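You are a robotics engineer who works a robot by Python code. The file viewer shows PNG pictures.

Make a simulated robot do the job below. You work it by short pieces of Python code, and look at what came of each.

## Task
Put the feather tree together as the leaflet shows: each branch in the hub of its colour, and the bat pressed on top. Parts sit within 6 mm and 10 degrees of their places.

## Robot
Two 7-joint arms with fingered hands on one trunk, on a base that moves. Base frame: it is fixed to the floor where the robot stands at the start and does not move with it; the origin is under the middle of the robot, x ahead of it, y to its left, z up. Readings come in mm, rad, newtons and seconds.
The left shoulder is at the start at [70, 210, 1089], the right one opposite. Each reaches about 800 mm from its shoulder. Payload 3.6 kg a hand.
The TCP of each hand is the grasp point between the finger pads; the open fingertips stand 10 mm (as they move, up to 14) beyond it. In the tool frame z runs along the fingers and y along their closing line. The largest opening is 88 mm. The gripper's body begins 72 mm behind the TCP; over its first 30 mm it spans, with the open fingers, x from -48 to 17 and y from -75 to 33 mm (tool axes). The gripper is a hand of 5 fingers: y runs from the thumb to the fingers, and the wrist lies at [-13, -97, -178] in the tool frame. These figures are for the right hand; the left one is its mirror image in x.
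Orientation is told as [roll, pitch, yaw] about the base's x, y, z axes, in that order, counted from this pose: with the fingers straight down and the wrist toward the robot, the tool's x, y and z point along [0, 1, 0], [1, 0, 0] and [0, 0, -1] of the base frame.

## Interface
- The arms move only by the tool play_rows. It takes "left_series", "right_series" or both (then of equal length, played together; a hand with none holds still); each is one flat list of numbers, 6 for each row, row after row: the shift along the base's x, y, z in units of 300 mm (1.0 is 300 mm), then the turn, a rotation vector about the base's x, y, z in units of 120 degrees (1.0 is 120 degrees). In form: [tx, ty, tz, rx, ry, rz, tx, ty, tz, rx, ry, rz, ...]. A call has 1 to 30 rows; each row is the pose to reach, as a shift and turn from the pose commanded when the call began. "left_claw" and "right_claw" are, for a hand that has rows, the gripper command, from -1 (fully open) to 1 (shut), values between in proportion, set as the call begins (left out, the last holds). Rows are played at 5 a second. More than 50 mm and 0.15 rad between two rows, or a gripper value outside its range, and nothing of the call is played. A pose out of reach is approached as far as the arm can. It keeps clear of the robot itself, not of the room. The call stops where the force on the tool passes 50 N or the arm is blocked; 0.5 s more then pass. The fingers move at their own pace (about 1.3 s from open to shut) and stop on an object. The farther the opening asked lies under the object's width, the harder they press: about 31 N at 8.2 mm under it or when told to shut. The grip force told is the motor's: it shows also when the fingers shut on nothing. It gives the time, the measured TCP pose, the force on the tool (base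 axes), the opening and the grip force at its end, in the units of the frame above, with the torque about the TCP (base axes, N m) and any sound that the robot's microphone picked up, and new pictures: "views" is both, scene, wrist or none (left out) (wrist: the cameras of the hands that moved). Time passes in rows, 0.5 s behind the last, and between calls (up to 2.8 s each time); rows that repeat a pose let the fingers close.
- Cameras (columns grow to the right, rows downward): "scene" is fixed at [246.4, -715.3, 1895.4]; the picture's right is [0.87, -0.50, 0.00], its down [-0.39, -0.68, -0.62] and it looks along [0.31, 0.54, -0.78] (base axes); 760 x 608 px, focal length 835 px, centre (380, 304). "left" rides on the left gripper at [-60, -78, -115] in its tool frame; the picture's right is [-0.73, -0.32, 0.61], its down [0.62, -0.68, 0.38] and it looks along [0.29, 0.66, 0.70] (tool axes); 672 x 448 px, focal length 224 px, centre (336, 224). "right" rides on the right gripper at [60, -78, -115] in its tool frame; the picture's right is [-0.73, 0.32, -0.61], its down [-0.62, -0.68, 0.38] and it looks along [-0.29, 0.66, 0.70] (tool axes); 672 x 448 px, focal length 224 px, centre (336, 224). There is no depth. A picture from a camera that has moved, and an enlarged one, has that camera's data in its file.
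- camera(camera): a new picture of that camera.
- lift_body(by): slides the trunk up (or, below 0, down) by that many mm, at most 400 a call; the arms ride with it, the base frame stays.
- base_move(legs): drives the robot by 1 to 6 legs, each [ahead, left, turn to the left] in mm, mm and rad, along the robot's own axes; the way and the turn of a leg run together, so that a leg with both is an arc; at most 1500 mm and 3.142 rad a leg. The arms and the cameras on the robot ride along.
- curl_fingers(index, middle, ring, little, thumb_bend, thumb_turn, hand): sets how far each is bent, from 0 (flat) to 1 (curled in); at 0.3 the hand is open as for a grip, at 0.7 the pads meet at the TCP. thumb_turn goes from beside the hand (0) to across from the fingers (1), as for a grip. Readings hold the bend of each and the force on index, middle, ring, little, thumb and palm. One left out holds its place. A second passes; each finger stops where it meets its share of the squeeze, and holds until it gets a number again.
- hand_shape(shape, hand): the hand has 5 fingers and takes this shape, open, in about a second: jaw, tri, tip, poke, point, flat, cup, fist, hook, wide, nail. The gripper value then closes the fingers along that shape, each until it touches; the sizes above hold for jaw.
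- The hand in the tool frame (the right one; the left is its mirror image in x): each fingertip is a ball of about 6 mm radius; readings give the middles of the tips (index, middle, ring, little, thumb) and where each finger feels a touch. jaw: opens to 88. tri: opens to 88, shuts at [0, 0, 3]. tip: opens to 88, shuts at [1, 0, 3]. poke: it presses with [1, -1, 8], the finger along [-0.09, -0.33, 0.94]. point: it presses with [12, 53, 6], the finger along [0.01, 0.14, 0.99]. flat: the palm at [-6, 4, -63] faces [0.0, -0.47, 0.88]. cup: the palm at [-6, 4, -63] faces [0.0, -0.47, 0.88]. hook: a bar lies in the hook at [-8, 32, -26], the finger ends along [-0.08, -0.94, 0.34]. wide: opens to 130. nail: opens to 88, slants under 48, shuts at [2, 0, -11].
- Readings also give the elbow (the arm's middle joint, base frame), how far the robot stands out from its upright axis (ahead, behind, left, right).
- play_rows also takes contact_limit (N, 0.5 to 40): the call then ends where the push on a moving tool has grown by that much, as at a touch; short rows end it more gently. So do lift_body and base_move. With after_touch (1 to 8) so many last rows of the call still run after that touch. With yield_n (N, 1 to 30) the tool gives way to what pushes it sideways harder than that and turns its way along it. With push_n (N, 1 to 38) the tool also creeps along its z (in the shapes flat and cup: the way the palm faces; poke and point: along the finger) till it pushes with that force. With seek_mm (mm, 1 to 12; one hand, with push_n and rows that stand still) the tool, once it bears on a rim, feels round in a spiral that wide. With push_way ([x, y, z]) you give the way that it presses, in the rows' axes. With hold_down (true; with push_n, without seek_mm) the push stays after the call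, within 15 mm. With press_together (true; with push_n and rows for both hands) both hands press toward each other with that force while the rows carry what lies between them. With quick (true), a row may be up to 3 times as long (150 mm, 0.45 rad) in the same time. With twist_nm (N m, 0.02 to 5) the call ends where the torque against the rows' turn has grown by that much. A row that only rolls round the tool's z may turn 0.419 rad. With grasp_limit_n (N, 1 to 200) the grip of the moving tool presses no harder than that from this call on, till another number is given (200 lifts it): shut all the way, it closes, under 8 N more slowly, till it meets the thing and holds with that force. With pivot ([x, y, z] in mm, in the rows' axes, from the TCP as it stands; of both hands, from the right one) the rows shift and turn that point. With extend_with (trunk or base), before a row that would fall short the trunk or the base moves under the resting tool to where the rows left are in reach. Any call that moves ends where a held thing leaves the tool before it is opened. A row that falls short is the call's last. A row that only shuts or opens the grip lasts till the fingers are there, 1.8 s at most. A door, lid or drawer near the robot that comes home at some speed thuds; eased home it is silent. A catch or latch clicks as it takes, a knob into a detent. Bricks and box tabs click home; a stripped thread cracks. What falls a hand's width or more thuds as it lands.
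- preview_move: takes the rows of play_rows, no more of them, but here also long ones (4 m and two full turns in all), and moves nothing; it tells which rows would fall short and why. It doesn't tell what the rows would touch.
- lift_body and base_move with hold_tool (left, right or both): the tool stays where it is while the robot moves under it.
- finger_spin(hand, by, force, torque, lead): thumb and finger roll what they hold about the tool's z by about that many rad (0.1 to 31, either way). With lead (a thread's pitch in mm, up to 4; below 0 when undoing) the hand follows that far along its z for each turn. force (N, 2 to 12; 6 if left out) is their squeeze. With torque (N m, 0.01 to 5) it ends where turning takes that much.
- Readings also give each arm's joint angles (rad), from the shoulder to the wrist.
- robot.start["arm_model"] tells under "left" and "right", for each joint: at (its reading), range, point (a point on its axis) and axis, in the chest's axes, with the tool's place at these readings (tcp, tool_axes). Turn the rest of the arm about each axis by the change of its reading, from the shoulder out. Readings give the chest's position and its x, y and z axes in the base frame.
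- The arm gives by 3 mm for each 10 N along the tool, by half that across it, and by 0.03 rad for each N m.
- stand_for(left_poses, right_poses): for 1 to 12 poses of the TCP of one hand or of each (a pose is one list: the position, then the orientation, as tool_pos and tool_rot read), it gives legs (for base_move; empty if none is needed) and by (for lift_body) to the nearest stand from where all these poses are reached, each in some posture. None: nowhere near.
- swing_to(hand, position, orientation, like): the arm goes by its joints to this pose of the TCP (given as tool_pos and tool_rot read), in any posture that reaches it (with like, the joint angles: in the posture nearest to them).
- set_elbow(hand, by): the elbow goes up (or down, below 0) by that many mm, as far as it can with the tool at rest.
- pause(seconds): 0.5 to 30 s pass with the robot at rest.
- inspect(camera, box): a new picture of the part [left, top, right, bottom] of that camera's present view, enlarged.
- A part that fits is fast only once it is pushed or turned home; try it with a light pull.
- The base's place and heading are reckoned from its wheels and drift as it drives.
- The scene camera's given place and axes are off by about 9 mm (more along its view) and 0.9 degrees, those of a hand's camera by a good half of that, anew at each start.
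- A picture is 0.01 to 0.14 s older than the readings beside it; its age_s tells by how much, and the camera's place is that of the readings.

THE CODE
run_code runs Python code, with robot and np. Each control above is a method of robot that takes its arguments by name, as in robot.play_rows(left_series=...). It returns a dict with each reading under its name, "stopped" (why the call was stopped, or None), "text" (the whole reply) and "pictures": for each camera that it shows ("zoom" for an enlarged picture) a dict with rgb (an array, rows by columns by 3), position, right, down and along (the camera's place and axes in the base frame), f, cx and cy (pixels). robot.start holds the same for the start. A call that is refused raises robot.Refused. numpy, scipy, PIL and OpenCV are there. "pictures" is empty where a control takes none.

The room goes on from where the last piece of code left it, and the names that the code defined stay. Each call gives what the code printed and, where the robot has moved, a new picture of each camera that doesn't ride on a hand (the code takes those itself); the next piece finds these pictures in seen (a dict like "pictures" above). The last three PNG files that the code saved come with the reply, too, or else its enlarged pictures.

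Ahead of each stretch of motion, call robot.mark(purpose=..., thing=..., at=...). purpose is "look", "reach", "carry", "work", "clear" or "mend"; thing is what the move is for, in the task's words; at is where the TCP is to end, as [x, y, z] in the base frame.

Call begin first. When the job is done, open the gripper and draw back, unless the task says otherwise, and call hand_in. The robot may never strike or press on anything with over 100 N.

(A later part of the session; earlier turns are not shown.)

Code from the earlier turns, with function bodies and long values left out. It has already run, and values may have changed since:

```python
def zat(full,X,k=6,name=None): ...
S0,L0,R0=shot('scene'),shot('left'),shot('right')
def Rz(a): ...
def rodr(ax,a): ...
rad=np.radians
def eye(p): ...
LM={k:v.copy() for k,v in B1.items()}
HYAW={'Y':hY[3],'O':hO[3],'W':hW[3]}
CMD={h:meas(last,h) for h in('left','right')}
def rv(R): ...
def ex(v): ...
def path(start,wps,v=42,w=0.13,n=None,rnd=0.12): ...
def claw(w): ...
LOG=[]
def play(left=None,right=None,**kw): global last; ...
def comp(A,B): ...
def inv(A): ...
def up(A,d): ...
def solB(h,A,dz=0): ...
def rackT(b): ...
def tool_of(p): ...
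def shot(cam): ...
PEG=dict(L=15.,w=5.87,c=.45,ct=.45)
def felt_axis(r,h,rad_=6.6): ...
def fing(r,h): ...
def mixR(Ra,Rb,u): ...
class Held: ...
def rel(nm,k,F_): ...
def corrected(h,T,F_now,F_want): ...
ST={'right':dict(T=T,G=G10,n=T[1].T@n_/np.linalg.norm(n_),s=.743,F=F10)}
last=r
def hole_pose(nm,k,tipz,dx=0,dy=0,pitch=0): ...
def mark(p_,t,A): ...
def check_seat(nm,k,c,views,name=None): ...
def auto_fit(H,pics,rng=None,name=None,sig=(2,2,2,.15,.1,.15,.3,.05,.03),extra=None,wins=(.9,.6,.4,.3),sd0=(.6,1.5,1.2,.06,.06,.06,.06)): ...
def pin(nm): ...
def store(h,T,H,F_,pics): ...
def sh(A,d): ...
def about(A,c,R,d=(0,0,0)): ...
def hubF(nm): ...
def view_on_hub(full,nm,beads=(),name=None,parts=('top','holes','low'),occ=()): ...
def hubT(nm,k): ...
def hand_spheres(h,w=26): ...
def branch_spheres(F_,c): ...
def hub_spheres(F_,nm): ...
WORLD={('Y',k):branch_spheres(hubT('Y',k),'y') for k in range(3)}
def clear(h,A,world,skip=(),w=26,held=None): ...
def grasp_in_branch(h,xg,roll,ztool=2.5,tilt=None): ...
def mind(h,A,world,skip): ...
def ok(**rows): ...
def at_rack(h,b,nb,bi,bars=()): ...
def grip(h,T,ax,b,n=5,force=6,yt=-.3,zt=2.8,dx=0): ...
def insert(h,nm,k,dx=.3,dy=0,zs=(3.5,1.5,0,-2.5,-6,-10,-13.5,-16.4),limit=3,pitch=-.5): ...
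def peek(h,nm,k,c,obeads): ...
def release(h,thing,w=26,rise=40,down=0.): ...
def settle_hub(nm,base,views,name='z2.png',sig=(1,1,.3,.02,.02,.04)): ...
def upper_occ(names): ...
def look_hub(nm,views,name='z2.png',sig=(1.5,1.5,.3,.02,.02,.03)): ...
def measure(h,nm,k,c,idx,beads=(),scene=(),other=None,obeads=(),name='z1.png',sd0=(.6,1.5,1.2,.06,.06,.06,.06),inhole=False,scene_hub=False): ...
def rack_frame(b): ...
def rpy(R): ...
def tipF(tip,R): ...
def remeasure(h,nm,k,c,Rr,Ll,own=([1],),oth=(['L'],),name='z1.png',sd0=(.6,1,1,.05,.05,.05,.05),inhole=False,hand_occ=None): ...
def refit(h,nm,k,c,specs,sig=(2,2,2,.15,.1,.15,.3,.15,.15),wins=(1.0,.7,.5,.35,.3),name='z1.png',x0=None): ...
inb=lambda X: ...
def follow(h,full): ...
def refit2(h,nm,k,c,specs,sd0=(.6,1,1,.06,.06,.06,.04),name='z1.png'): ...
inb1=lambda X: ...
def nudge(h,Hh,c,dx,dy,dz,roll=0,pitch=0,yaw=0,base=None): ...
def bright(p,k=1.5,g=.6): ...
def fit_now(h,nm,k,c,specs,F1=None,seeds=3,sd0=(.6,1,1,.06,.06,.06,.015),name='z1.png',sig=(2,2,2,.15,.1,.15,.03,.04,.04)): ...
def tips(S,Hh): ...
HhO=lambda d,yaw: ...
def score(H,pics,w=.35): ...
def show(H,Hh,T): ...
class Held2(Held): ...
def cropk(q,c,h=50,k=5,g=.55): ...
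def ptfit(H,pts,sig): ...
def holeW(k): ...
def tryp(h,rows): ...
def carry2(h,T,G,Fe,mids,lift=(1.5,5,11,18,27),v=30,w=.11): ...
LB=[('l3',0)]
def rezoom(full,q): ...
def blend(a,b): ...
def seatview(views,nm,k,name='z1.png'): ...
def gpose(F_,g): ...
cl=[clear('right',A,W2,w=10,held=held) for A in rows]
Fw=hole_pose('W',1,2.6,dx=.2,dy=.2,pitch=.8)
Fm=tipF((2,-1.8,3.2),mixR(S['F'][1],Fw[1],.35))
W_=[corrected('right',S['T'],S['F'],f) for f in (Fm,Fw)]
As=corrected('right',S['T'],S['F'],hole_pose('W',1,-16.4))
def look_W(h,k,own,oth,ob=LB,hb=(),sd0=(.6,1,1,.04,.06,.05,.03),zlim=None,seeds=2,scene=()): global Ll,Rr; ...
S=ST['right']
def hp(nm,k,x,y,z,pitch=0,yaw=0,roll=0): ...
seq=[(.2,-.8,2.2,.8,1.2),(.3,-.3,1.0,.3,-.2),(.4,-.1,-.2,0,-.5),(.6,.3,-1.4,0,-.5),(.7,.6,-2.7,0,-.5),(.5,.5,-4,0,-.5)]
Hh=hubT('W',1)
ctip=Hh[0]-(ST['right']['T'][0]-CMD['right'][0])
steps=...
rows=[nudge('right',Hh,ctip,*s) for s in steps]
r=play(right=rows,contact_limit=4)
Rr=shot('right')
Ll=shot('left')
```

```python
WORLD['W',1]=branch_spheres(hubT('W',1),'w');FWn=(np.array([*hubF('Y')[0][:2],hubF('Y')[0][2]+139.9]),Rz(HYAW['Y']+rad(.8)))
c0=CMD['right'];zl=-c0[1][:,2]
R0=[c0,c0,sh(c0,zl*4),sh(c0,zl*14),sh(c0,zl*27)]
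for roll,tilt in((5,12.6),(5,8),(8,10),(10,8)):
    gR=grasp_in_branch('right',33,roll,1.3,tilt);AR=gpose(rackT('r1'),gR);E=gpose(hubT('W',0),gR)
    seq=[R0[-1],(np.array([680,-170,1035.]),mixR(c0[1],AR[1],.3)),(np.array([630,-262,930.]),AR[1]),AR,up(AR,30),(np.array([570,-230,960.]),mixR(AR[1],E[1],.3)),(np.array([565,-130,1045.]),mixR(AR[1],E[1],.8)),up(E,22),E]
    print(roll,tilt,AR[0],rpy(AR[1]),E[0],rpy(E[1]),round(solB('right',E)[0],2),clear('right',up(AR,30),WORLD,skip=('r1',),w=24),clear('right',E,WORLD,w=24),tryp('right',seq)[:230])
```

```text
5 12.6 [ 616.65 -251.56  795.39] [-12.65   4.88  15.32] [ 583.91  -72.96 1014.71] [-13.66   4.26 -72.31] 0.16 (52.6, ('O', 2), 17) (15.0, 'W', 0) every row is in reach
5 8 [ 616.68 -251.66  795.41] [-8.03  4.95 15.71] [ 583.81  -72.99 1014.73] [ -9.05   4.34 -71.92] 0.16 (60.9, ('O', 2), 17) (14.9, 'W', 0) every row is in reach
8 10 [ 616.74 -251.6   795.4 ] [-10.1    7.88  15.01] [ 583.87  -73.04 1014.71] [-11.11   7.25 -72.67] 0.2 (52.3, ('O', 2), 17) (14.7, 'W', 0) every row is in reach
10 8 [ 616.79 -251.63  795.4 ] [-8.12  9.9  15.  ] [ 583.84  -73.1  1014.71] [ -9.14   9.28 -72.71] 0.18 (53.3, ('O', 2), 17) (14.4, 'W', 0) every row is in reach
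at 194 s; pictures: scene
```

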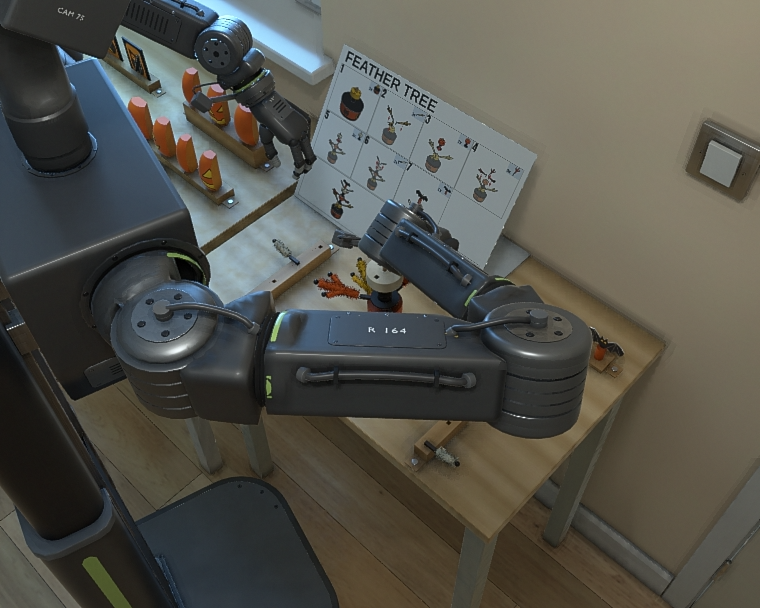

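```python
gR=grasp_in_branch('right',32.5,7,1.3,11);AR=gpose(rackT('r1'),gR);Apre=sh(AR,[.8,.5,3.2])
R_=R0+path(R0[-1],[(np.array([674,-135,1048.]),mixR(c0[1],AR[1],.15)),(np.array([640,-250,975.]),mixR(c0[1],AR[1],.85)),(np.array([621,-258,860.]),AR[1]),up(Apre,20),Apre],v=36,w=.1);R_+=[R_[-1]]
cl=[clear('right',A,WORLD,skip=('r1',),w=27) for A in R_];print(len(R_),[c[0] for c in cl],[clear('right',A,{'r1':WORLD['r1']},w=27)[0] for A in R_[-5:]]);ok(right=R_);assert min(c[0] for c in cl[5:])>10
mark('reach','white branch',AR)
r=play(right=R_,right_claw=claw(27));fing(r,'right');print(r['right_elbow']);assert not r['stopped']
T,G,ax=at_rack('right','r1',[],[0])
Ll=shot('left');look_hub('W',[(Ll,LB),(S0,None)],sig=(2,2,.3,.02,.02,.03));WORLD['W']=hub_spheres(hubF('W'),'W')
D=check_seat('W',1,'w',[(Ll,[['bar']]),(S0,[['bar'],[0]])],'z3.png')
```

```text
18 [3.4, 3.4, 3.6, 1.4, 6.7, 2.9, 9.4, 27.4, 51.2, 65.4, 74.1, 71.3, 62.2, 58.4, 54.2, 50.4, 51.1, 51.1] [55.6, 24.7, 8.0, 5.2, 5.2]
every row is in reach
Traceback (most recent call last):
  File "code196", line 3, in <module>
    cl=[clear('right',A,WORLD,skip=('r1',),w=27) for A in R_];print(len(R_),[c[0] for c in cl],[clear('right',A,{'r1':WORLD['r1']},w=27)[0] for A in R_[-5:]]);ok(right=R_);assert min(c[0] for c in cl[5:])>10
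                                                                                                                                                                                   ^^^^^^^^^^^^^^^^^^^^^^^^^^^^
AssertionError
at 194 s; pictures: scene
```

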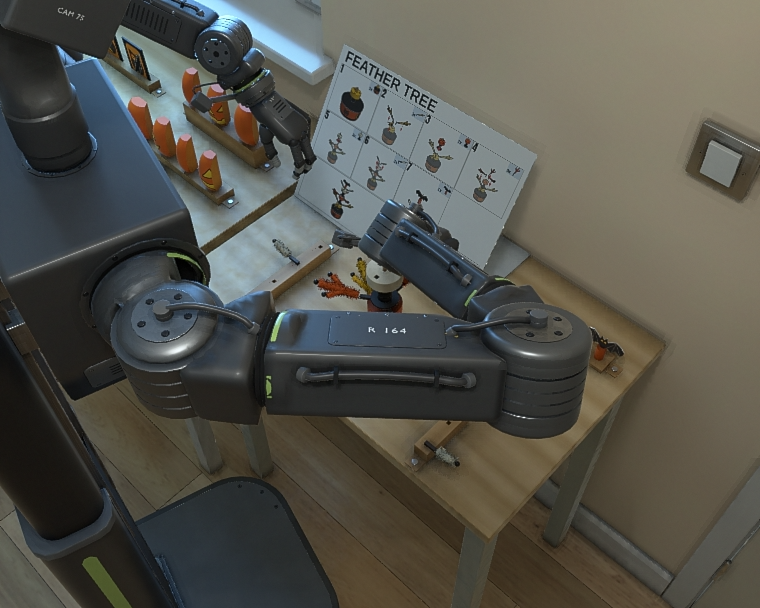

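```python
R0=[c0,c0,sh(c0,zl*3),sh(c0,zl*13),sh(c0,zl*28)]
R_=R0+path(R0[-1],[sh(c0,zl*42+[1,-6,0]),(np.array([672,-140,1050.]),mixR(c0[1],AR[1],.2)),(np.array([640,-250,975.]),mixR(c0[1],AR[1],.85)),(np.array([621,-258,860.]),AR[1]),up(Apre,20),Apre],v=34,w=.1);R_+=[R_[-1]]
R_[5]=sh(c0,zl*41+[1,-7,0])
cl=[clear('right',A,WORLD,skip=('r1',),w=30) for A in R_];print(len(R_),[c[0] for c in cl],[clear('right',A,{'r1':WORLD['r1']},w=30)[0] for A in R_[-5:]]);print([A[0].round().tolist() for A in R_[3:9]]);ok(right=R_);assert min(c[0] for c in cl[5:])>10
mark('reach','white branch',AR)
r=play(right=R_,right_claw=claw(30));fing(r,'right');print(r['right_elbow']);assert not r['stopped']
T,G,ax=at_rack('right','r1',[],[0])
Ll=shot('left');look_hub('W',[(Ll,LB),(S0,None)],sig=(2,2,.3,.02,.02,.03));WORLD['W']=hub_spheres(hubF('W'),'W')
D=check_seat('W',1,'w',[(Ll,[['bar']]),(S0,[['bar'],[0]])],'z3.png')
```

```text
19 [3.4, 3.4, 5.3, 2.8, 8.3, 14.8, 11.2, 22.7, 40.9, 62.8, 70.0, 75.6, 69.6, 61.1, 57.5, 53.5, 50.4, 51.1, 51.1] [51.5, 23.6, 9.1, 6.7, 6.7]
[[667.0, -92.0, 1021.0], [667.0, -92.0, 1036.0], [668.0, -99.0, 1049.0], [670.0, -126.0, 1049.0], [667.0, -155.0, 1039.0], [660.0, -182.0, 1021.0]]
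every row is in reach
right rows 19 miss [-1.07  0.1  -0.68] [ 0.15 -0.25  0.22] F [-0.8, -0.8, 0.8] T [0.04, 0.0, 0.0] w 29.9 0.1 q [1.141, 0.82, -2.185, 1.958, 0.12, -1.011, 1.571]
t 199.9 stopped None chest z 1287.7 ["right joints allow a turn about the tool's z of: [0.524, -0.873]"]
right tips [[7.4, 21.0, 3.0], [-6.9, 20.7, 3.3], [-0.1, -20.9, 1.7]] ff [0.1, 0.1, 0.1, 0.0, 0.1, 0.2] touch None
[501.7, -467.3, 1179.1]
right 74/81 med 0.04
pnp 1 (array([-0.22, -0.29, -0.06, -0.  , -0.  , -0.  ]), np.float64(0.0038249770197467114))
bead right 0 0.07 None
right 66/73 med 0.03
d [ 0.08 -0.   -0.07] [0.14 0.08 0.35] +- [0.14 0.15 0.24] [0.56 0.56 0.43] extra []
[array([6.21, 1.02, 2.55]), array([-0.96,  1.02,  2.34]), array([-8.13,  1.02,  2.13])] tool-cmd [-1.66 -0.16 -1.96]
view left [-0.35  0.47 -0.31] [0.02 0.03 0.01] inl 58 of 99 beads 1
left 125/184 med 0.10; scene 130/184 med 0.07
d [-0.08  0.82 -0.07] [-0.39  0.    0.07] +- [0.03 0.03 0.02] [0.08 0.09 0.15]
W on Y [ -0.39   0.03 139.92] [0.21 0.12 0.39]
coarse [-0.18  0.29  0.47] [ 0.26 -1.01  0.32] 0.03 score 0.96
left 39/47 med 0.09; scene 76/82 med 0.03; scene 28/28 med 0.01
d [-0.04  0.06  0.04] [ 0.28 -0.39  0.85] s 1.0 [0. 0.] +- [0.07 0.05 0.05] [1.06 0.24 0.27] [0. 0. 0.]
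origin [0.16 0.06 0.04] tip [ -0.01   0.14 -16.16] rot [0.28 0.61 0.85]
at 200 s; pictures: scene, z1.png, z2.png, z3.png
```

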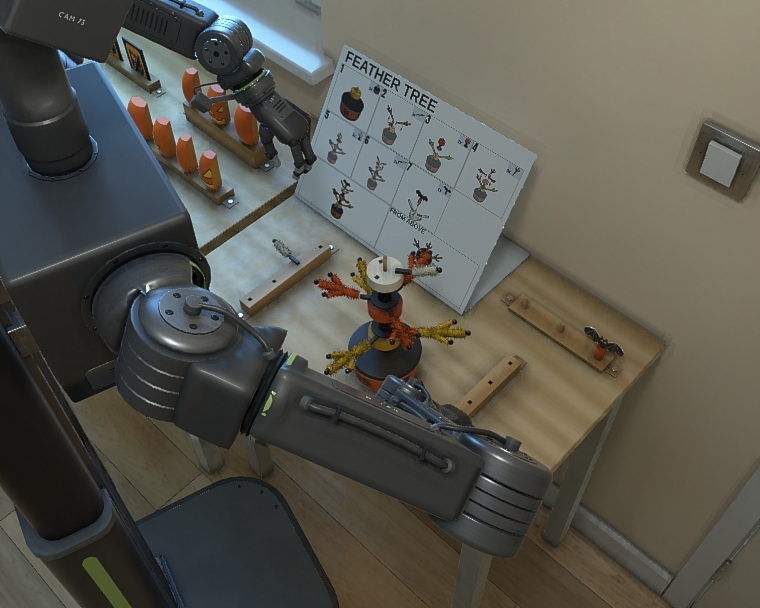

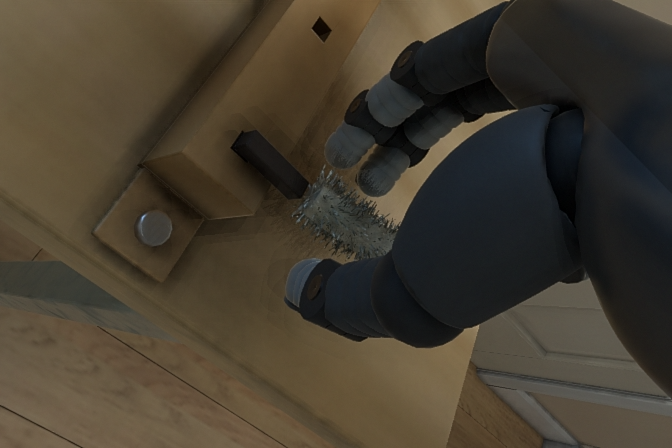

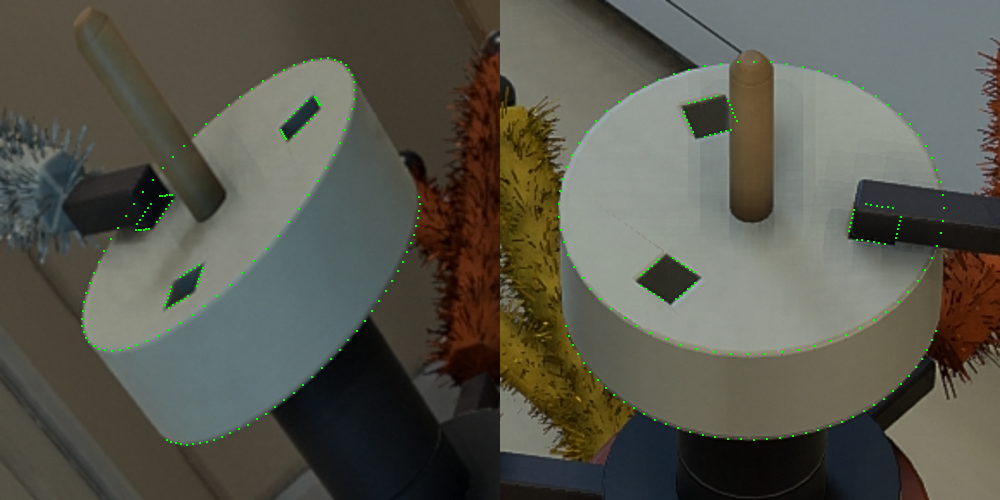

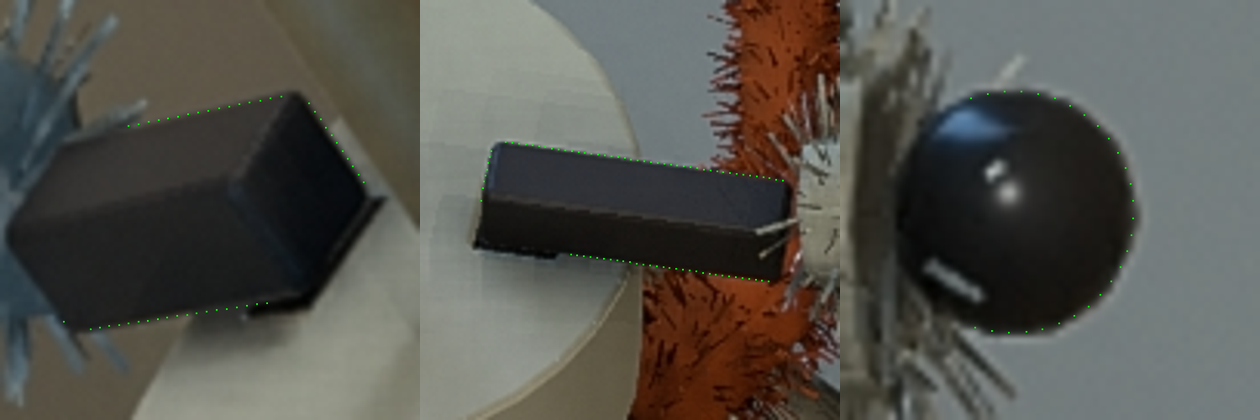

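```python
T,G=grip('right',T,ax,'r1',force=6.5,zt=1.4,dx=0)
Rr=shot('right');F0=rackT('r1');zat(Rr,F0[0]+F0[1]@[22,0,3],k=4,name='b.png');print(tool_of(Rr)[0]-T[0])
```

```text
right rows 5 miss [-1.48  0.26 -0.22] [ 0.15 -0.25  0.22] F [0.1, 0.1, 0.2] T [0.0, 0.0, 0.02] w 9.8 6.2 q [1.14, 0.817, -2.183, 1.953, 0.122, -1.011, 1.569]
t 202.1 stopped None chest z 1287.7 ["right joints allow a turn about the tool's z of: [0.524, -0.873]"]
right tips [[6.7, 8.7, 2.9], [-7.2, 9.4, 2.5], [0.1, -11.4, 2.4]] ff [2.3, 2.8, 0.0, 0.0, 5.1, 0.1] touch [[7.4, 4.7, 2.7], [-6.8, 4.1, 2.5], None, None, [0.4, -7.1, 2.1]]
felt [ 0.35 -1.36  2.04]
[ 0.89 -0.05  0.15]
at 202 s; pictures: scene, b.png
```

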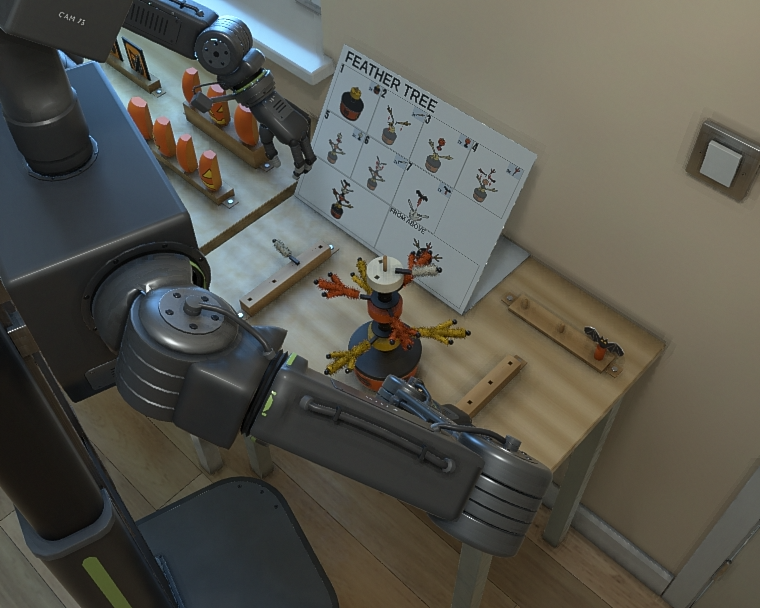

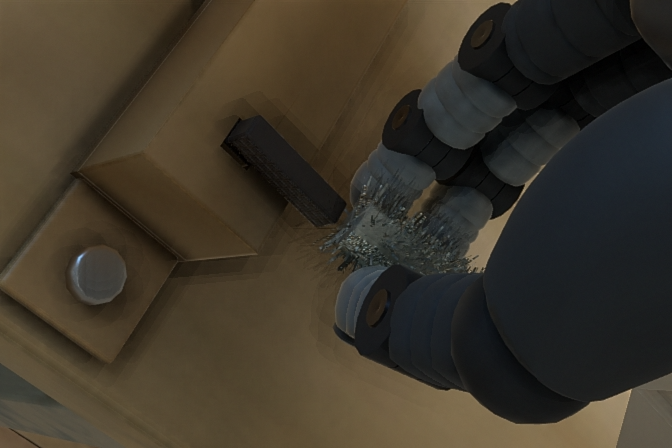

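```python
Fe=up(hubT('W',0),21.5);c0=CMD['right']
full_rows=carry2('right',T,G,Fe,[((592,-225,900),.12),((570,-185,1010),.5),((585,-100,1042),.92)],lift=(1.5,4.5,8.5,13,18,23),v=30,w=.115)
held=branch_spheres(G,'w');W2={k:v for k,v in WORLD.items() if k!='r1'}
cl=[clear('right',A,W2,w=10,held=held) for A in full_rows];print(len(full_rows),[c[0] for c in cl]);ok(right=full_rows+[up(full_rows[-1],-22)]);assert min(c[0] for c in cl[:-4])>12
E=full_rows[-1];S_=hand_spheres('right',10);print('left hand gap',clear('left',CMD['left'],{'R':np.c_[E[0]+S_[:,:3]@E[1].T,S_[:,3]]}))
mark('carry','white branch',up(full_rows[-1],-21.5))
r=play(right=full_rows[:6],contact_limit=2.8);fing(r,'right');assert not r['stopped'];fa=felt_axis(r,'right');print(fa);assert fa[2]<5
r=play(right=full_rows[6:]);fing(r,'right');assert not r['stopped'];print(r['right_elbow'],felt_axis(r,'right'));WORLD.pop('r1')
Rr=shot('right');Ll=shot('left')
Hh=hubT('W',0);bright(zat(Rr,Hh[0]+Hh[1]@[20,0,10],k=3),1).save('a.png');bright(zat(Ll,Hh[0]+Hh[1]@[15,0,15]),1).save('b.png');bright(zat(S0,Hh[0]+Hh[1]@[15,0,15]),1).save('c.png')
```

```text
25 [50.4, 50.0, 49.6, 49.4, 49.5, 49.7, 51.5, 53.0, 56.2, 61.1, 53.9, 42.8, 38.5, 39.3, 47.5, 51.3, 52.3, 54.1, 58.3, 48.7, 39.2, 21.1, 6.9, 4.2, 4.2]
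every row is in reach
left hand gap (152.6, 'R', 8)
right rows 6 miss [ -1.18   0.46 -21.82] [ 0.15 -0.25  0.22] F [0.7, -0.1, 0.5] T [-0.01, -0.01, 0.02] w 8.5 6.2 q [1.14, 0.82, -2.178, 1.96, 0.124, -1.014, 1.564]
t 203.3 stopped stopped in row 4 (right hand): the force on the tool changed by as much as was asked; the commanded pose now lies on the row's line, as far along as the tool got chest z 1287.8 ["right joints allow a turn about the tool's z of: [0.524, -0.873]", "stopped in row 4 (right hand): the force on the tool changed by as much as was asked; the commanded pose now lies on the row's line, as far along as the tool got"]
right tips [[6.7, 8.7, 2.9], [-7.1, 8.6, 2.8], [0.1, -11.4, 2.4]] ff [2.3, 2.7, 0.1, 0.0, 4.8, 0.0] touch [[7.2, 4.7, 2.9], [-6.7, 4.5, 2.9], None, None, [0.3, -7.2, 1.9]]
Traceback (most recent call last):
  File "code199", line 7, in <module>
    r=play(right=full_rows[:6],contact_limit=2.8);fing(r,'right');assert not r['stopped'];fa=felt_axis(r,'right');print(fa);assert fa[2]<5
                                                                         ^^^^^^^^^^^^^^^^
AssertionError
at 203 s; pictures: scene
```

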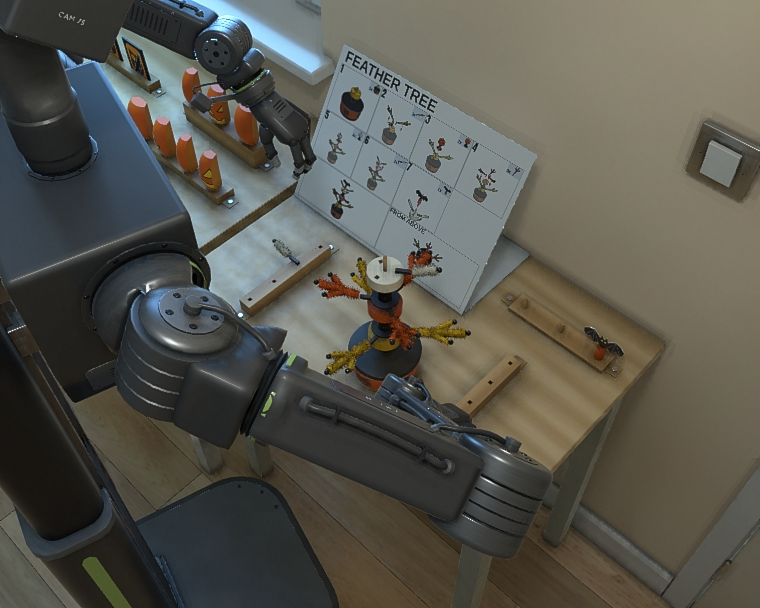

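```python
print(last['right_tool_pos'],LOG[-2]['right_tool_pos'],felt_axis(last,'right'))
Rp=Rr;Rr=shot('right');Ll=shot('left');F0=rackT('r1')
bright(zat(Rr,F0[0]+F0[1]@[14,0,3],k=6),1.8,.5).save('b.png');bright(zat(Ll,F0[0]+F0[1]@[20,0,3],k=6),1.2).save('a.png')
```

```text
[617.4, -250.0, 798.6] [617.1, -250.2, 797.2] [ 0.28 -1.32  2.05]
at 203 s; pictures: b.png, a.png
```

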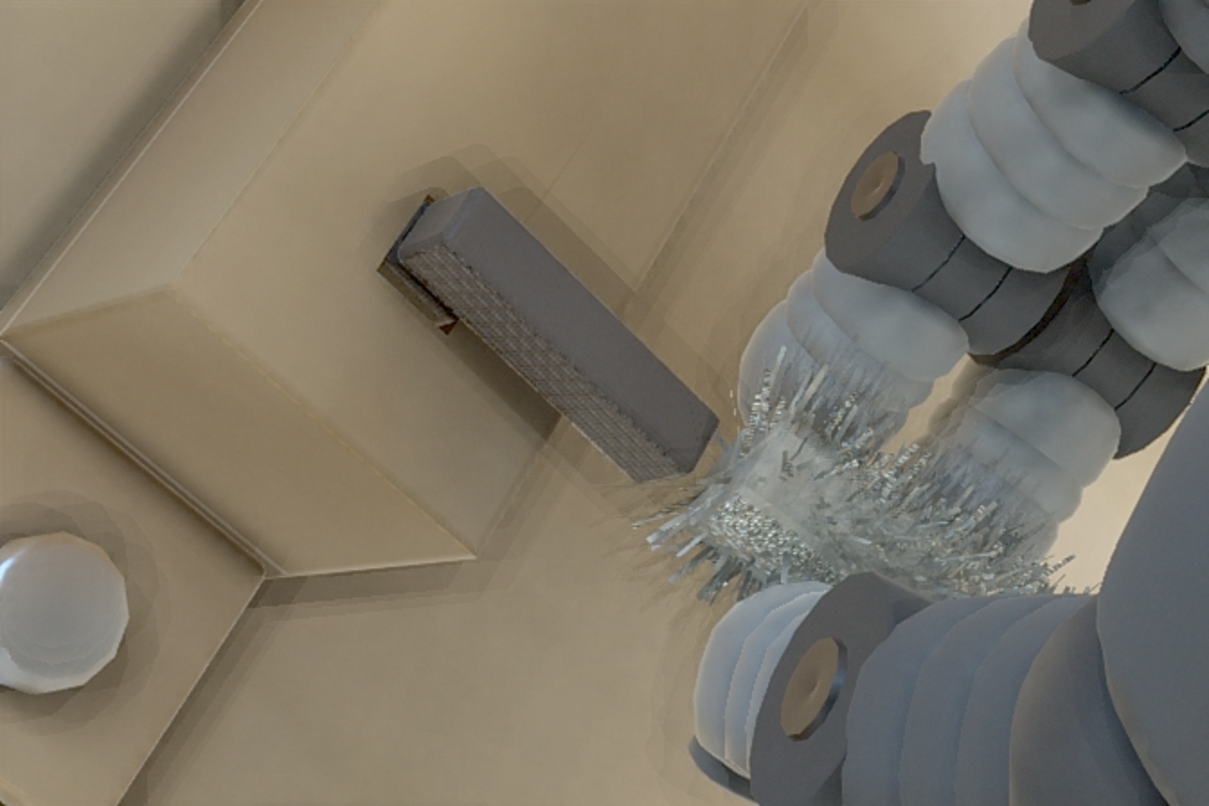

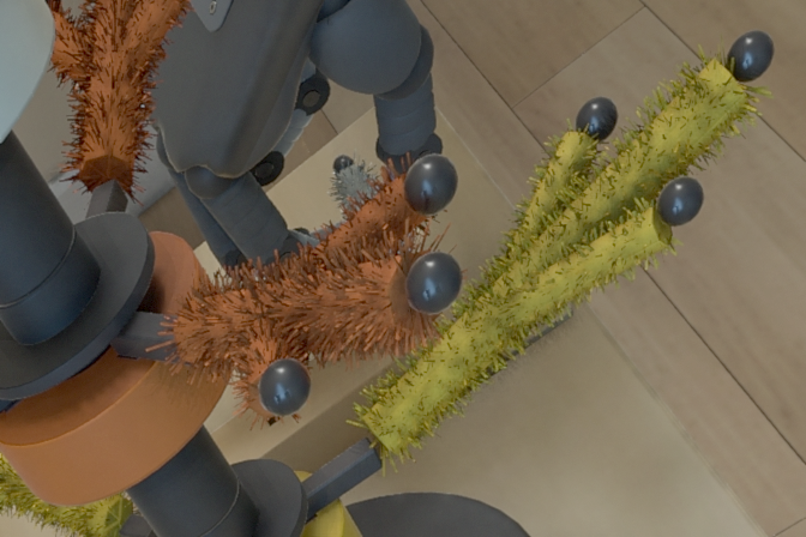

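```python
def pull_rows(h,F0,zs=(0,1.2,3.5,7,11.5,16,21),pit=(2,3.3,3.8,4,4,4,4),out=(.5,.8,.9,.9,.9,.9,.9)):
    c0=CMD[h];return [about(c0,c0[0],rodr(F0[1][:,1],rad(p)),F0[1][:,0]*o+[0,0,z]) for z,p,o in zip(zs,pit,out)]
rows=pull_rows('right',F0);ok(right=rows)
r=play(right=rows,contact_limit=3.2);fing(r,'right');print(felt_axis(r,'right'),r['right_tool_pos'])
Rr=shot('right');bright(zat(Rr,F0[0]+F0[1]@[14,0,12],k=5),1.5,.5).save('b.png')
```

```text
every row is in reach
right rows 7 miss [ 1.75 -0.64  0.82] [-0.21  0.06  0.07] F [-0.7, 0.1, -0.1] T [-0.04, 0.02, 0.02] w 8.6 6.7 q [1.187, 0.897, -2.164, 2.019, 0.169, -0.944, 1.527]
t 205.4 stopped None chest z 1287.7 ["right joints allow a turn about the tool's z of: [0.524, -0.698]"]
right tips [[6.7, 8.7, 2.9], [-7.5, 7.6, 3.0], [0.1, -11.4, 2.4]] ff [2.4, 2.8, 0.0, 0.0, 5.1, 0.0] touch [[6.4, 5.6, 2.6], [-7.4, 4.2, 2.5], None, None, [-0.3, -6.6, 2.4]]
[-0.4  -0.82  2.08] [619.4, -251.5, 820.4]
at 205 s; pictures: scene, b.png
```

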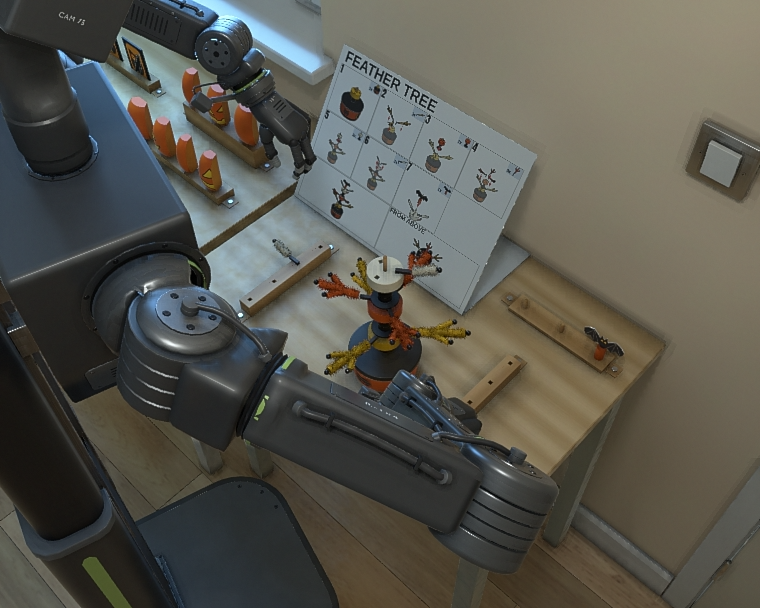

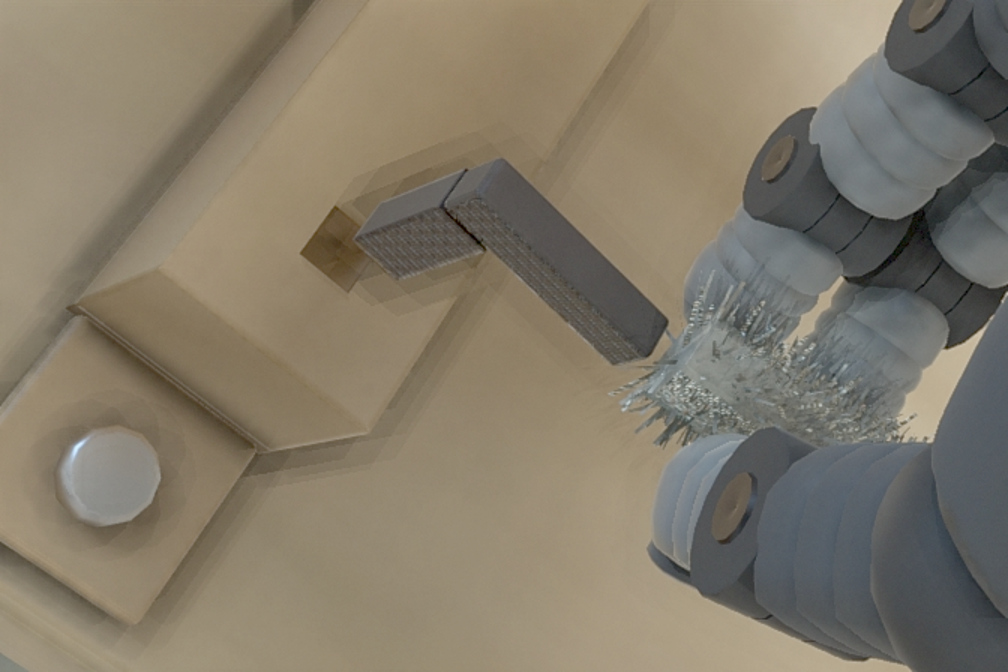

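```python
follow('right',Rr);G0=ST['right']['G']
S=ST['right'];H=Held(S['F'],'w',S['T'][1][:,1],.72);q=zat(Rr,S['F'][0]+S['F'][1]@[5,0,-4]);q['use']=['L']
F_=auto_fit(H,[q],name='z1.png',sig=(2,2,2,.1,.1,.1,.05,.03,.03),sd0=(.4,.6,.6,.04,.06,.04,.04));store('right',S['T'],H,F_,[q])
T,G=ST['right']['T'],ST['right']['G'];Gi=inv(G);Fs_=comp(T,G);off=CMD['right'][0]-T[0];print(off)
wp=[(np.array(p_,float),mixR(Fs_[1],Fe[1],u)) for p_,u in[((592,-225,900),.12),((570,-185,1010),.5),((585,-100,1042),.92)]]+[Fe]
W_=[comp(w_,Gi) for w_ in wp];W_=[(a+off*.8,b) for a,b in W_]
rows=path(CMD['right'],W_,v=30,w=.115);rows+=[rows[-1]];held=branch_spheres(G,'w')
cl=[clear('right',A,W2,w=10,held=held) for A in rows];print(len(rows),[c[0] for c in cl]);ok(right=rows+[up(rows[-1],-22)]);assert min(c[0] for c in cl[:-4])>12
r=play(right=rows);fing(r,'right');assert not r['stopped'];print(r['right_elbow'],felt_axis(r,'right'));WORLD.pop('r1')
Rr=shot('right');Ll=shot('left')
Hh=hubT('W',0);bright(zat(Rr,Hh[0]+Hh[1]@[20,0,10],k=3),1).save('a.png');bright(zat(Ll,Hh[0]+Hh[1]@[15,0,15]),1).save('b.png');bright(zat(S0,Hh[0]+Hh[1]@[15,0,15]),1).save('c.png')
```

```text
coarse [-0.06 -0.04 -0.12] [-0.6  -2.86 -0.76] 0.01 score 0.85
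right 122/123 med 0.01
d [ 0.06  0.17 -1.52] [-1.32 -3.52 -1.88] s 0.778 [ 0.01 -0.  ] +- [0.36 0.43 0.8 ] [0.74 0.44 0.52] [0.02 0.02 0.03]
axis [array([ 6.74, -0.9 ,  1.43]), array([-0.4 , -1.18,  0.8 ]), array([-7.54, -1.46,  0.17])]
[-1.31  0.53  0.33]
18 [60.4, 60.5, 61.5, 63.5, 51.6, 41.8, 38.9, 43.7, 51.0, 52.2, 52.5, 57.2, 50.8, 41.1, 22.6, 6.1, 2.8, 2.8]
right hand would fall short: row 7, 8, 9 (row 7: joint 4, 6 at its end (1 is at the shoulder); short by 6.0 mm and 0.017 rad; another posture of the arm reaches the last pose; with extend_with the robot looks for a place from which the rows are in reach)
Traceback (most recent call last):
  File "code202", line 8, in <module>
    cl=[clear('right',A,W2,w=10,held=held) for A in rows];print(len(rows),[c[0] for c in cl]);ok(right=rows+[up(rows[-1],-22)]);assert min(c[0] for c in cl[:-4])>12
                                                                                              ~~^^^^^^^^^^^^^^^^^^^^^^^^^^^^^^^
  File "code109", line 6, in ok
    rp=robot.preview_move(**{h+'_series':series(h,v) for h,v in both(rows).items()});t=rp['text'].split('\n')[0];print(t);assert t.startswith('every row is in reach'),rp['text']
                                                                                                                                 ~~~~~~~~~~~~^^^^^^^^^^^^^^^^^^^^^^^^^
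AssertionError: right hand would fall short: row 7, 8, 9 (row 7: joint 4, 6 at its end (1 is at the shoulder); short by 6.0 mm and 0.017 rad; another posture of the arm reaches the last pose; with extend_with the robot looks for a place from which the rows are in reach)
right fingertips at the last pose, as now bent (base frame): [[593.0, -81.0, 1010.0], [580.0, -84.0, 1012.0], [573.0, -80.0, 1072.0], [564.0, -83.0, 1077.0], [580.0, -64.0, 1013.0]]
at 205 s; pictures: scene, z1.png
```

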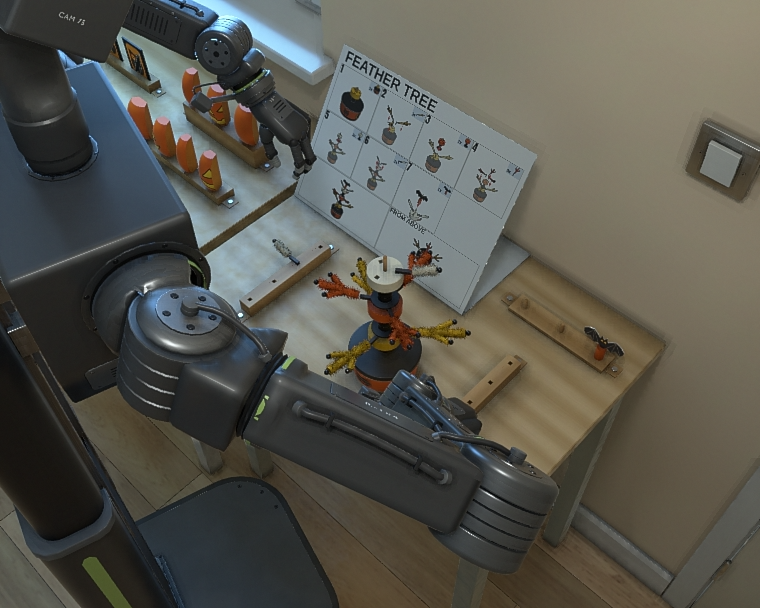

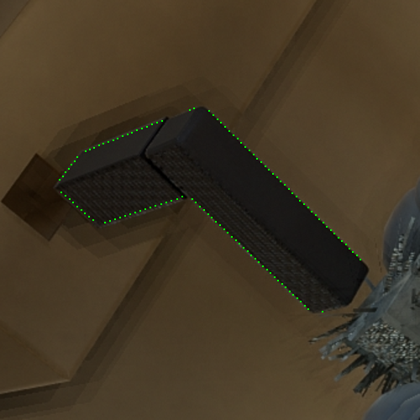

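```python
for mids in ([((608,-228,910),.15),((598,-205,1005),.5),((595,-110,1044),.92)],[((612,-228,910),.25),((605,-205,1010),.6),((597,-110,1044),.95)]):
    wp=[(np.array(p_,float),mixR(Fs_[1],Fe[1],u)) for p_,u in mids]+[Fe]
    W_=[comp(w_,Gi) for w_ in wp];W_=[(a+off*.8,b) for a,b in W_]
    rows=path(CMD['right'],W_,v=30,w=.115);rows+=[rows[-1]]
    cl=[clear('right',A,W2,w=10,held=held) for A in rows];t_=tryp('right',rows+[up(rows[-1],-22)]);print(len(rows),[c[0] for c in cl],t_[:150])
    if t_.startswith('every') and min(c[0] for c in cl[:-4])>15:break
else:raise SystemExit
r=play(right=rows);fing(r,'right');assert not r['stopped'];print(r['right_elbow'],felt_axis(r,'right'));WORLD.pop('r1')
Rr=shot('right');Ll=shot('left')
Hh=hubT('W',0);bright(zat(Rr,Hh[0]+Hh[1]@[20,0,10],k=3),1).save('a.png');bright(zat(Ll,Hh[0]+Hh[1]@[15,0,15]),1).save('b.png');bright(zat(S0,Hh[0]+Hh[1]@[15,0,15]),1).save('c.png')
```

```text
18 [60.0, 60.3, 63.6, 66.7, 53.3, 45.0, 41.0, 42.9, 44.9, 43.0, 46.5, 55.1, 52.1, 40.6, 20.5, 6.1, 2.8, 2.8] every row is in reach
right rows 18 miss [-0.23  0.49  0.23] [ 0.11 -0.12 -0.06] F [0.6, 0.4, -0.6] T [0.0, 0.02, -0.01] w 10.7 6.6 q [2.049, -0.059, -2.189, 1.972, 1.894, -1.401, 2.918]
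t 209.9 stopped None chest z 1288.8 ["right joints allow a turn about the tool's z of: [0.873, -2.269]"]
right tips [[5.9, 8.7, 3.6], [-7.5, 7.6, 3.0], [0.1, -11.4, 2.4]] ff [2.7, 2.1, 0.0, 0.0, 4.8, 0.0] touch [[6.8, 5.6, 1.9], [-6.9, 4.0, 2.1], None, None, [0.4, -7.0, 0.3]]
[581.5, -218.1, 1414.7] [ 0.17 -1.17 -1.46]
at 210 s; pictures: scene, a.png, b.png, c.png
```

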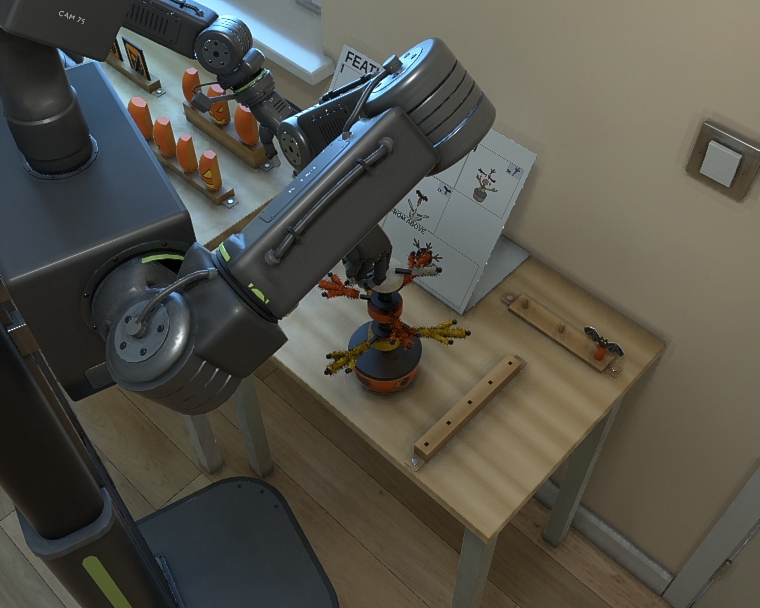

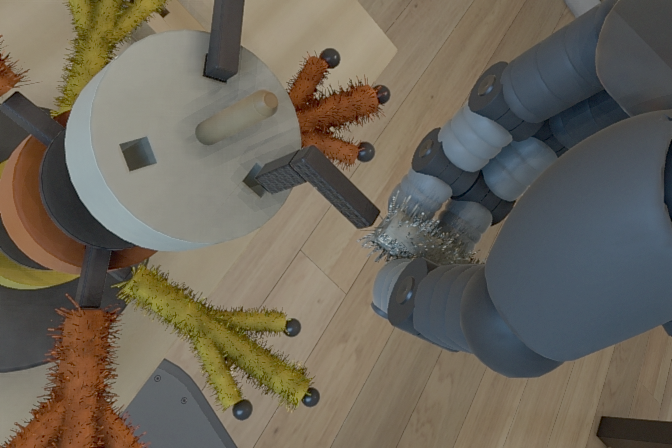

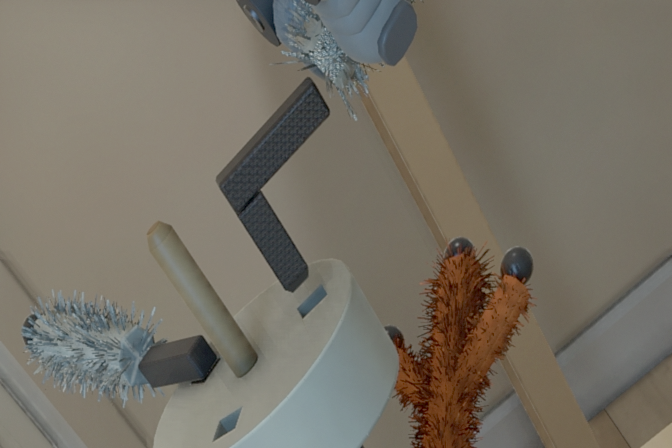

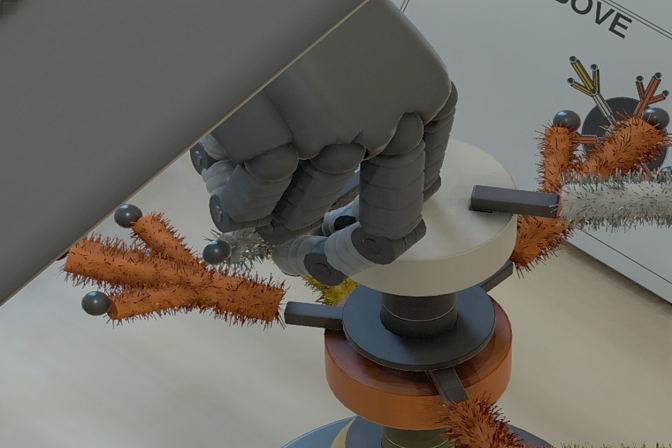

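```python
D=look_W('right',0,[['L']],[['L']],sd0=(.8,1.2,1.5,.06,.08,.06,.05),seeds=2,scene=[[0]]);print(ST['right']['n'])
```

```text
view right [ 0.4   0.08 -0.16] [-0.01 -0.01  0.  ] inl 60 of 71 beads 0
view left [-0.32 -0.3  -0.38] [ 0.    0.   -0.06] inl 54 of 100 beads 1
right 148/184 med 0.06; left 133/184 med 0.12; scene 72/184 med 0.14
d [ 0.04 -0.   -0.03] [-0.46  0.05  0.02] +- [0.02 0.02 0.03] [0.08 0.1  0.13]
W on Y [ -0.36   0.03 139.89] [-0.24  0.17  0.41]
view right [0.38 0.15 0.26] [ 0.02 -0.01  0.01] inl 146 of 184 beads 0
view left [-0.71  0.09  0.04] [ 0.05 -0.   -0.03] inl 130 of 184 beads 0
origin [-0.06 -1.56 21.67] tip [-0.08 -1.46  5.47] rot [ 0.37  0.07 -0.05]
tool-cmd [ 0.51  0.93 -0.2 ]
coarse [-0.48  0.42  0.6 ] [ 0.59 -1.44 -1.11] -0.01 score 0.95
right 113/123 med 0.02; left 168/179 med 0.03; scene 22/28 med 0.07
d [-0.35  0.21  0.18] [-1.25 -1.18 -0.58] s 0.785 [ 0.05 -0.01] +- [0.02 0.14 0.03] [0.39 0.09 0.27] [0.01 0.02 0.02]
origin [-0.41 -1.35 21.86] tip [-0.1  -1.61  5.66] rot [-0.89 -1.11 -0.63]
coarse [-0.47  0.42  0.6 ] [ 0.71 -1.44 -1.1 ] -0.01 score 0.95
right 113/123 med 0.02; left 168/179 med 0.03; scene 22/28 med 0.07
d [-0.35  0.21  0.18] [-1.25 -1.18 -0.58] s 0.785 [ 0.05 -0.01] +- [0.02 0.14 0.03] [0.39 0.09 0.27] [0.01 0.02 0.02]
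origin [-0.41 -1.35 21.86] tip [-0.1  -1.61  5.66] rot [-0.89 -1.11 -0.63]
scores [np.float64(2.68), np.float64(2.68)]
right 113/123 med 0.02; left 168/179 med 0.03; scene 22/28 med 0.07
d [-0.35  0.21  0.18] [-1.25 -1.18 -0.58] s 0.785 [ 0.05 -0.01] +- [0.02 0.14 0.03] [0.39 0.09 0.27] [0.01 0.02 0.02]
origin [-0.41 -1.35 21.86] tip [-0.1  -1.61  5.66] rot [-0.89 -1.11 -0.63]
axis [array([ 7.14, -0.83,  0.65]), array([ 0.02, -1.15, -0.13]), array([-7.11, -1.47, -0.9 ])]
phys [-0.1  -1.61  5.66] drawn [-0.11 -1.85  5.69] n in branch [ 0.03  1.   -0.09] s 0.785 AXP in tool [ 0.02 -1.15 -0.13]
[-0.06  1.    0.02]
at 210 s; pictures: z2.png, z1.png
```

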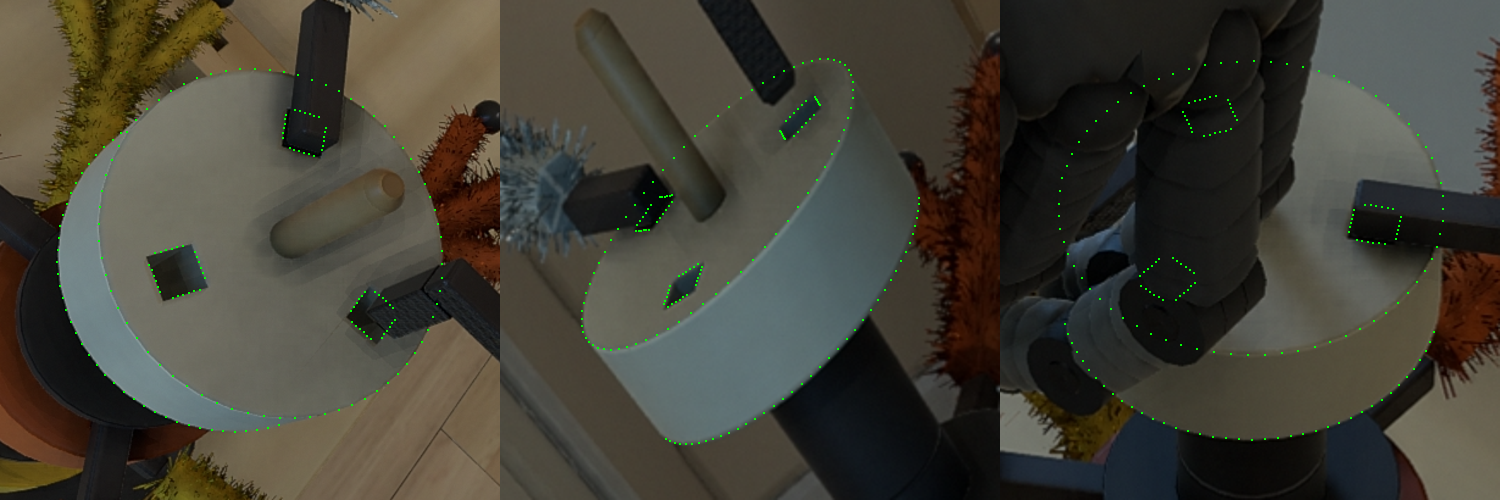

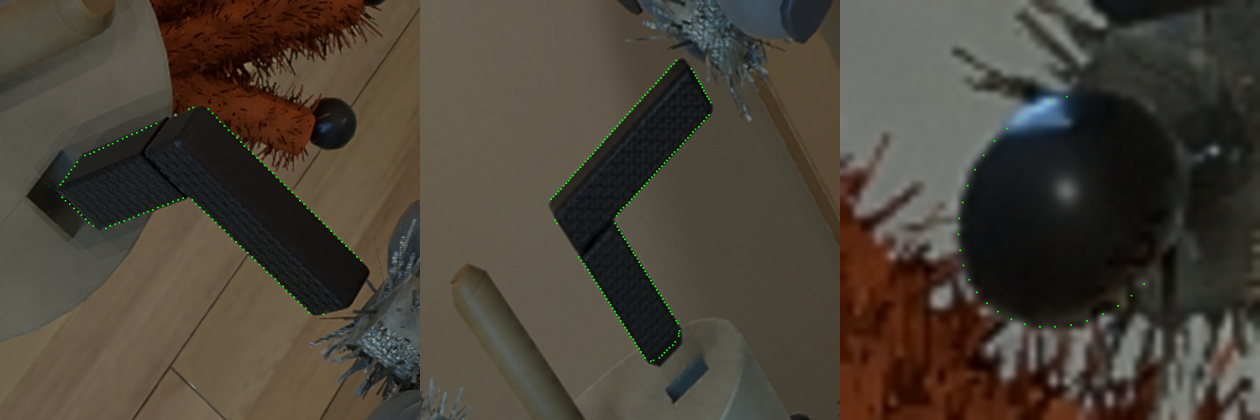

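```python
S=ST['right']
seq=[(.1,-.9,4.6,-.9,-.3,-.6),(.3,-.2,2.8,-.7,0,-.3),(.3,0,1.1,-.5,0,-.2),(.4,.1,-.3,-.5,0,-.2),(.5,.3,-1.6,-.5,0,-.2),(.6,.4,-2.9,-.5,0,-.2),(.4,.3,-4.2,-.5,0,-.2)]
rows=[corrected('right',S['T'],S['F'],hp('W',0,*s)) for s in seq];ok(right=rows+[up(rows[-1],-13)])
r=play(right=rows,contact_limit=3.5);fing(r,'right')
D=look_W('right',0,[['L']],[['L']],zlim=-10,sd0=(.8,1.2,1.5,.05,.08,.05,.03))
```

```text
every row is in reach
right rows 7 miss [ 1.64  1.13 -0.17] [-0.02  0.11 -0.31] F [-0.9, -0.4, -0.1] T [0.04, 0.04, -0.01] w 9.5 6.1 q [2.018, -0.065, -2.203, 1.972, 1.854, -1.401, 2.943]
t 211.8 stopped None chest z 1289.2 ["right joints allow a turn about the tool's z of: [0.698, -2.269]"]
right tips [[6.3, 8.5, 2.7], [-7.5, 7.6, 3.0], [0.1, -11.4, 2.4]] ff [2.5, 2.4, 0.0, 0.0, 5.0, 0.0] touch [[6.7, 4.2, 2.2], [-7.2, 4.4, 2.1], None, None, [-0.9, -6.9, 1.2]]
view right [-0.11 -0.42 -0.14] [-0.03  0.   -0.  ] inl 60 of 71 beads 0
view left [-0.35 -0.26 -0.34] [ 0.    0.01 -0.06] inl 56 of 100 beads 1
right 154/184 med 0.05; left 101/184 med 0.17
d [-0.05 -0.03 -0.03] [-0.04 -0.12 -0.2 ] +- [0.03 0.04 0.04] [0.09 0.11 0.14]
W on Y [ -0.41  -0.01 139.86] [-0.28  0.05  0.21]
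view right [-0.15 -0.49  0.04] [ 0.02 -0.    0.  ] inl 151 of 184 beads 0
view left [-0.54  0.18  0.05] [ 0.04  0.02 -0.02] inl 119 of 184 beads 0
origin [-0.14  1.82 11.24] tip [ 0.02  1.78 -4.96] rot [-0.13 -0.57 -0.08]
tool-cmd [ 1.37 -0.05 -0.85]
coarse [ 0.01 -0.57 -0.  ] [-0.    0.17  1.51] -0.0 score 0.98
right 97/97 med 0.01; left 139/140 med 0.01
d [ 0.06 -1.52  0.19] [0.2  0.56 2.22] s 0.793 [-0.02  0.03] +- [0.03 0.17 0.04] [0.57 0.21 0.37] [0.01 0.02 0.03]
origin [-0.09  0.3  11.43] tip [-0.09  0.32 -4.77] rot [ 0.06 -0.01  2.14]
coarse [ 0.01 -0.56 -0.01] [-0.04  0.19  1.53] -0.0 score 0.98
right 97/97 med 0.01; left 139/140 med 0.01
d [ 0.06 -1.52  0.19] [0.2  0.56 2.22] s 0.793 [-0.02  0.03] +- [0.03 0.17 0.04] [0.57 0.21 0.37] [0.01 0.02 0.03]
origin [-0.09  0.3  11.43] tip [-0.09  0.32 -4.77] rot [ 0.06 -0.01  2.14]
scores [np.float64(2.0), np.float64(2.0)]
right 97/97 med 0.01; left 139/140 med 0.01
d [ 0.06 -1.52  0.19] [0.2  0.56 2.22] s 0.793 [-0.02  0.03] +- [0.03 0.17 0.04] [0.57 0.21 0.37] [0.01 0.02 0.03]
origin [-0.09  0.3  11.43] tip [-0.09  0.32 -4.77] rot [ 0.06 -0.01  2.14]
axis [array([ 7.06, -1.39,  0.76]), array([-0.08, -1.44,  0.03]), array([-7.21, -1.49, -0.69])]
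phys [-0.09  0.32 -4.77] drawn [-0.09  0.33 -4.77] n in branch [ 0.05  1.   -0.06] s 0.793 AXP in tool [-0.08 -1.44  0.03]
at 212 s; pictures: scene, z2.png, z1.png
```

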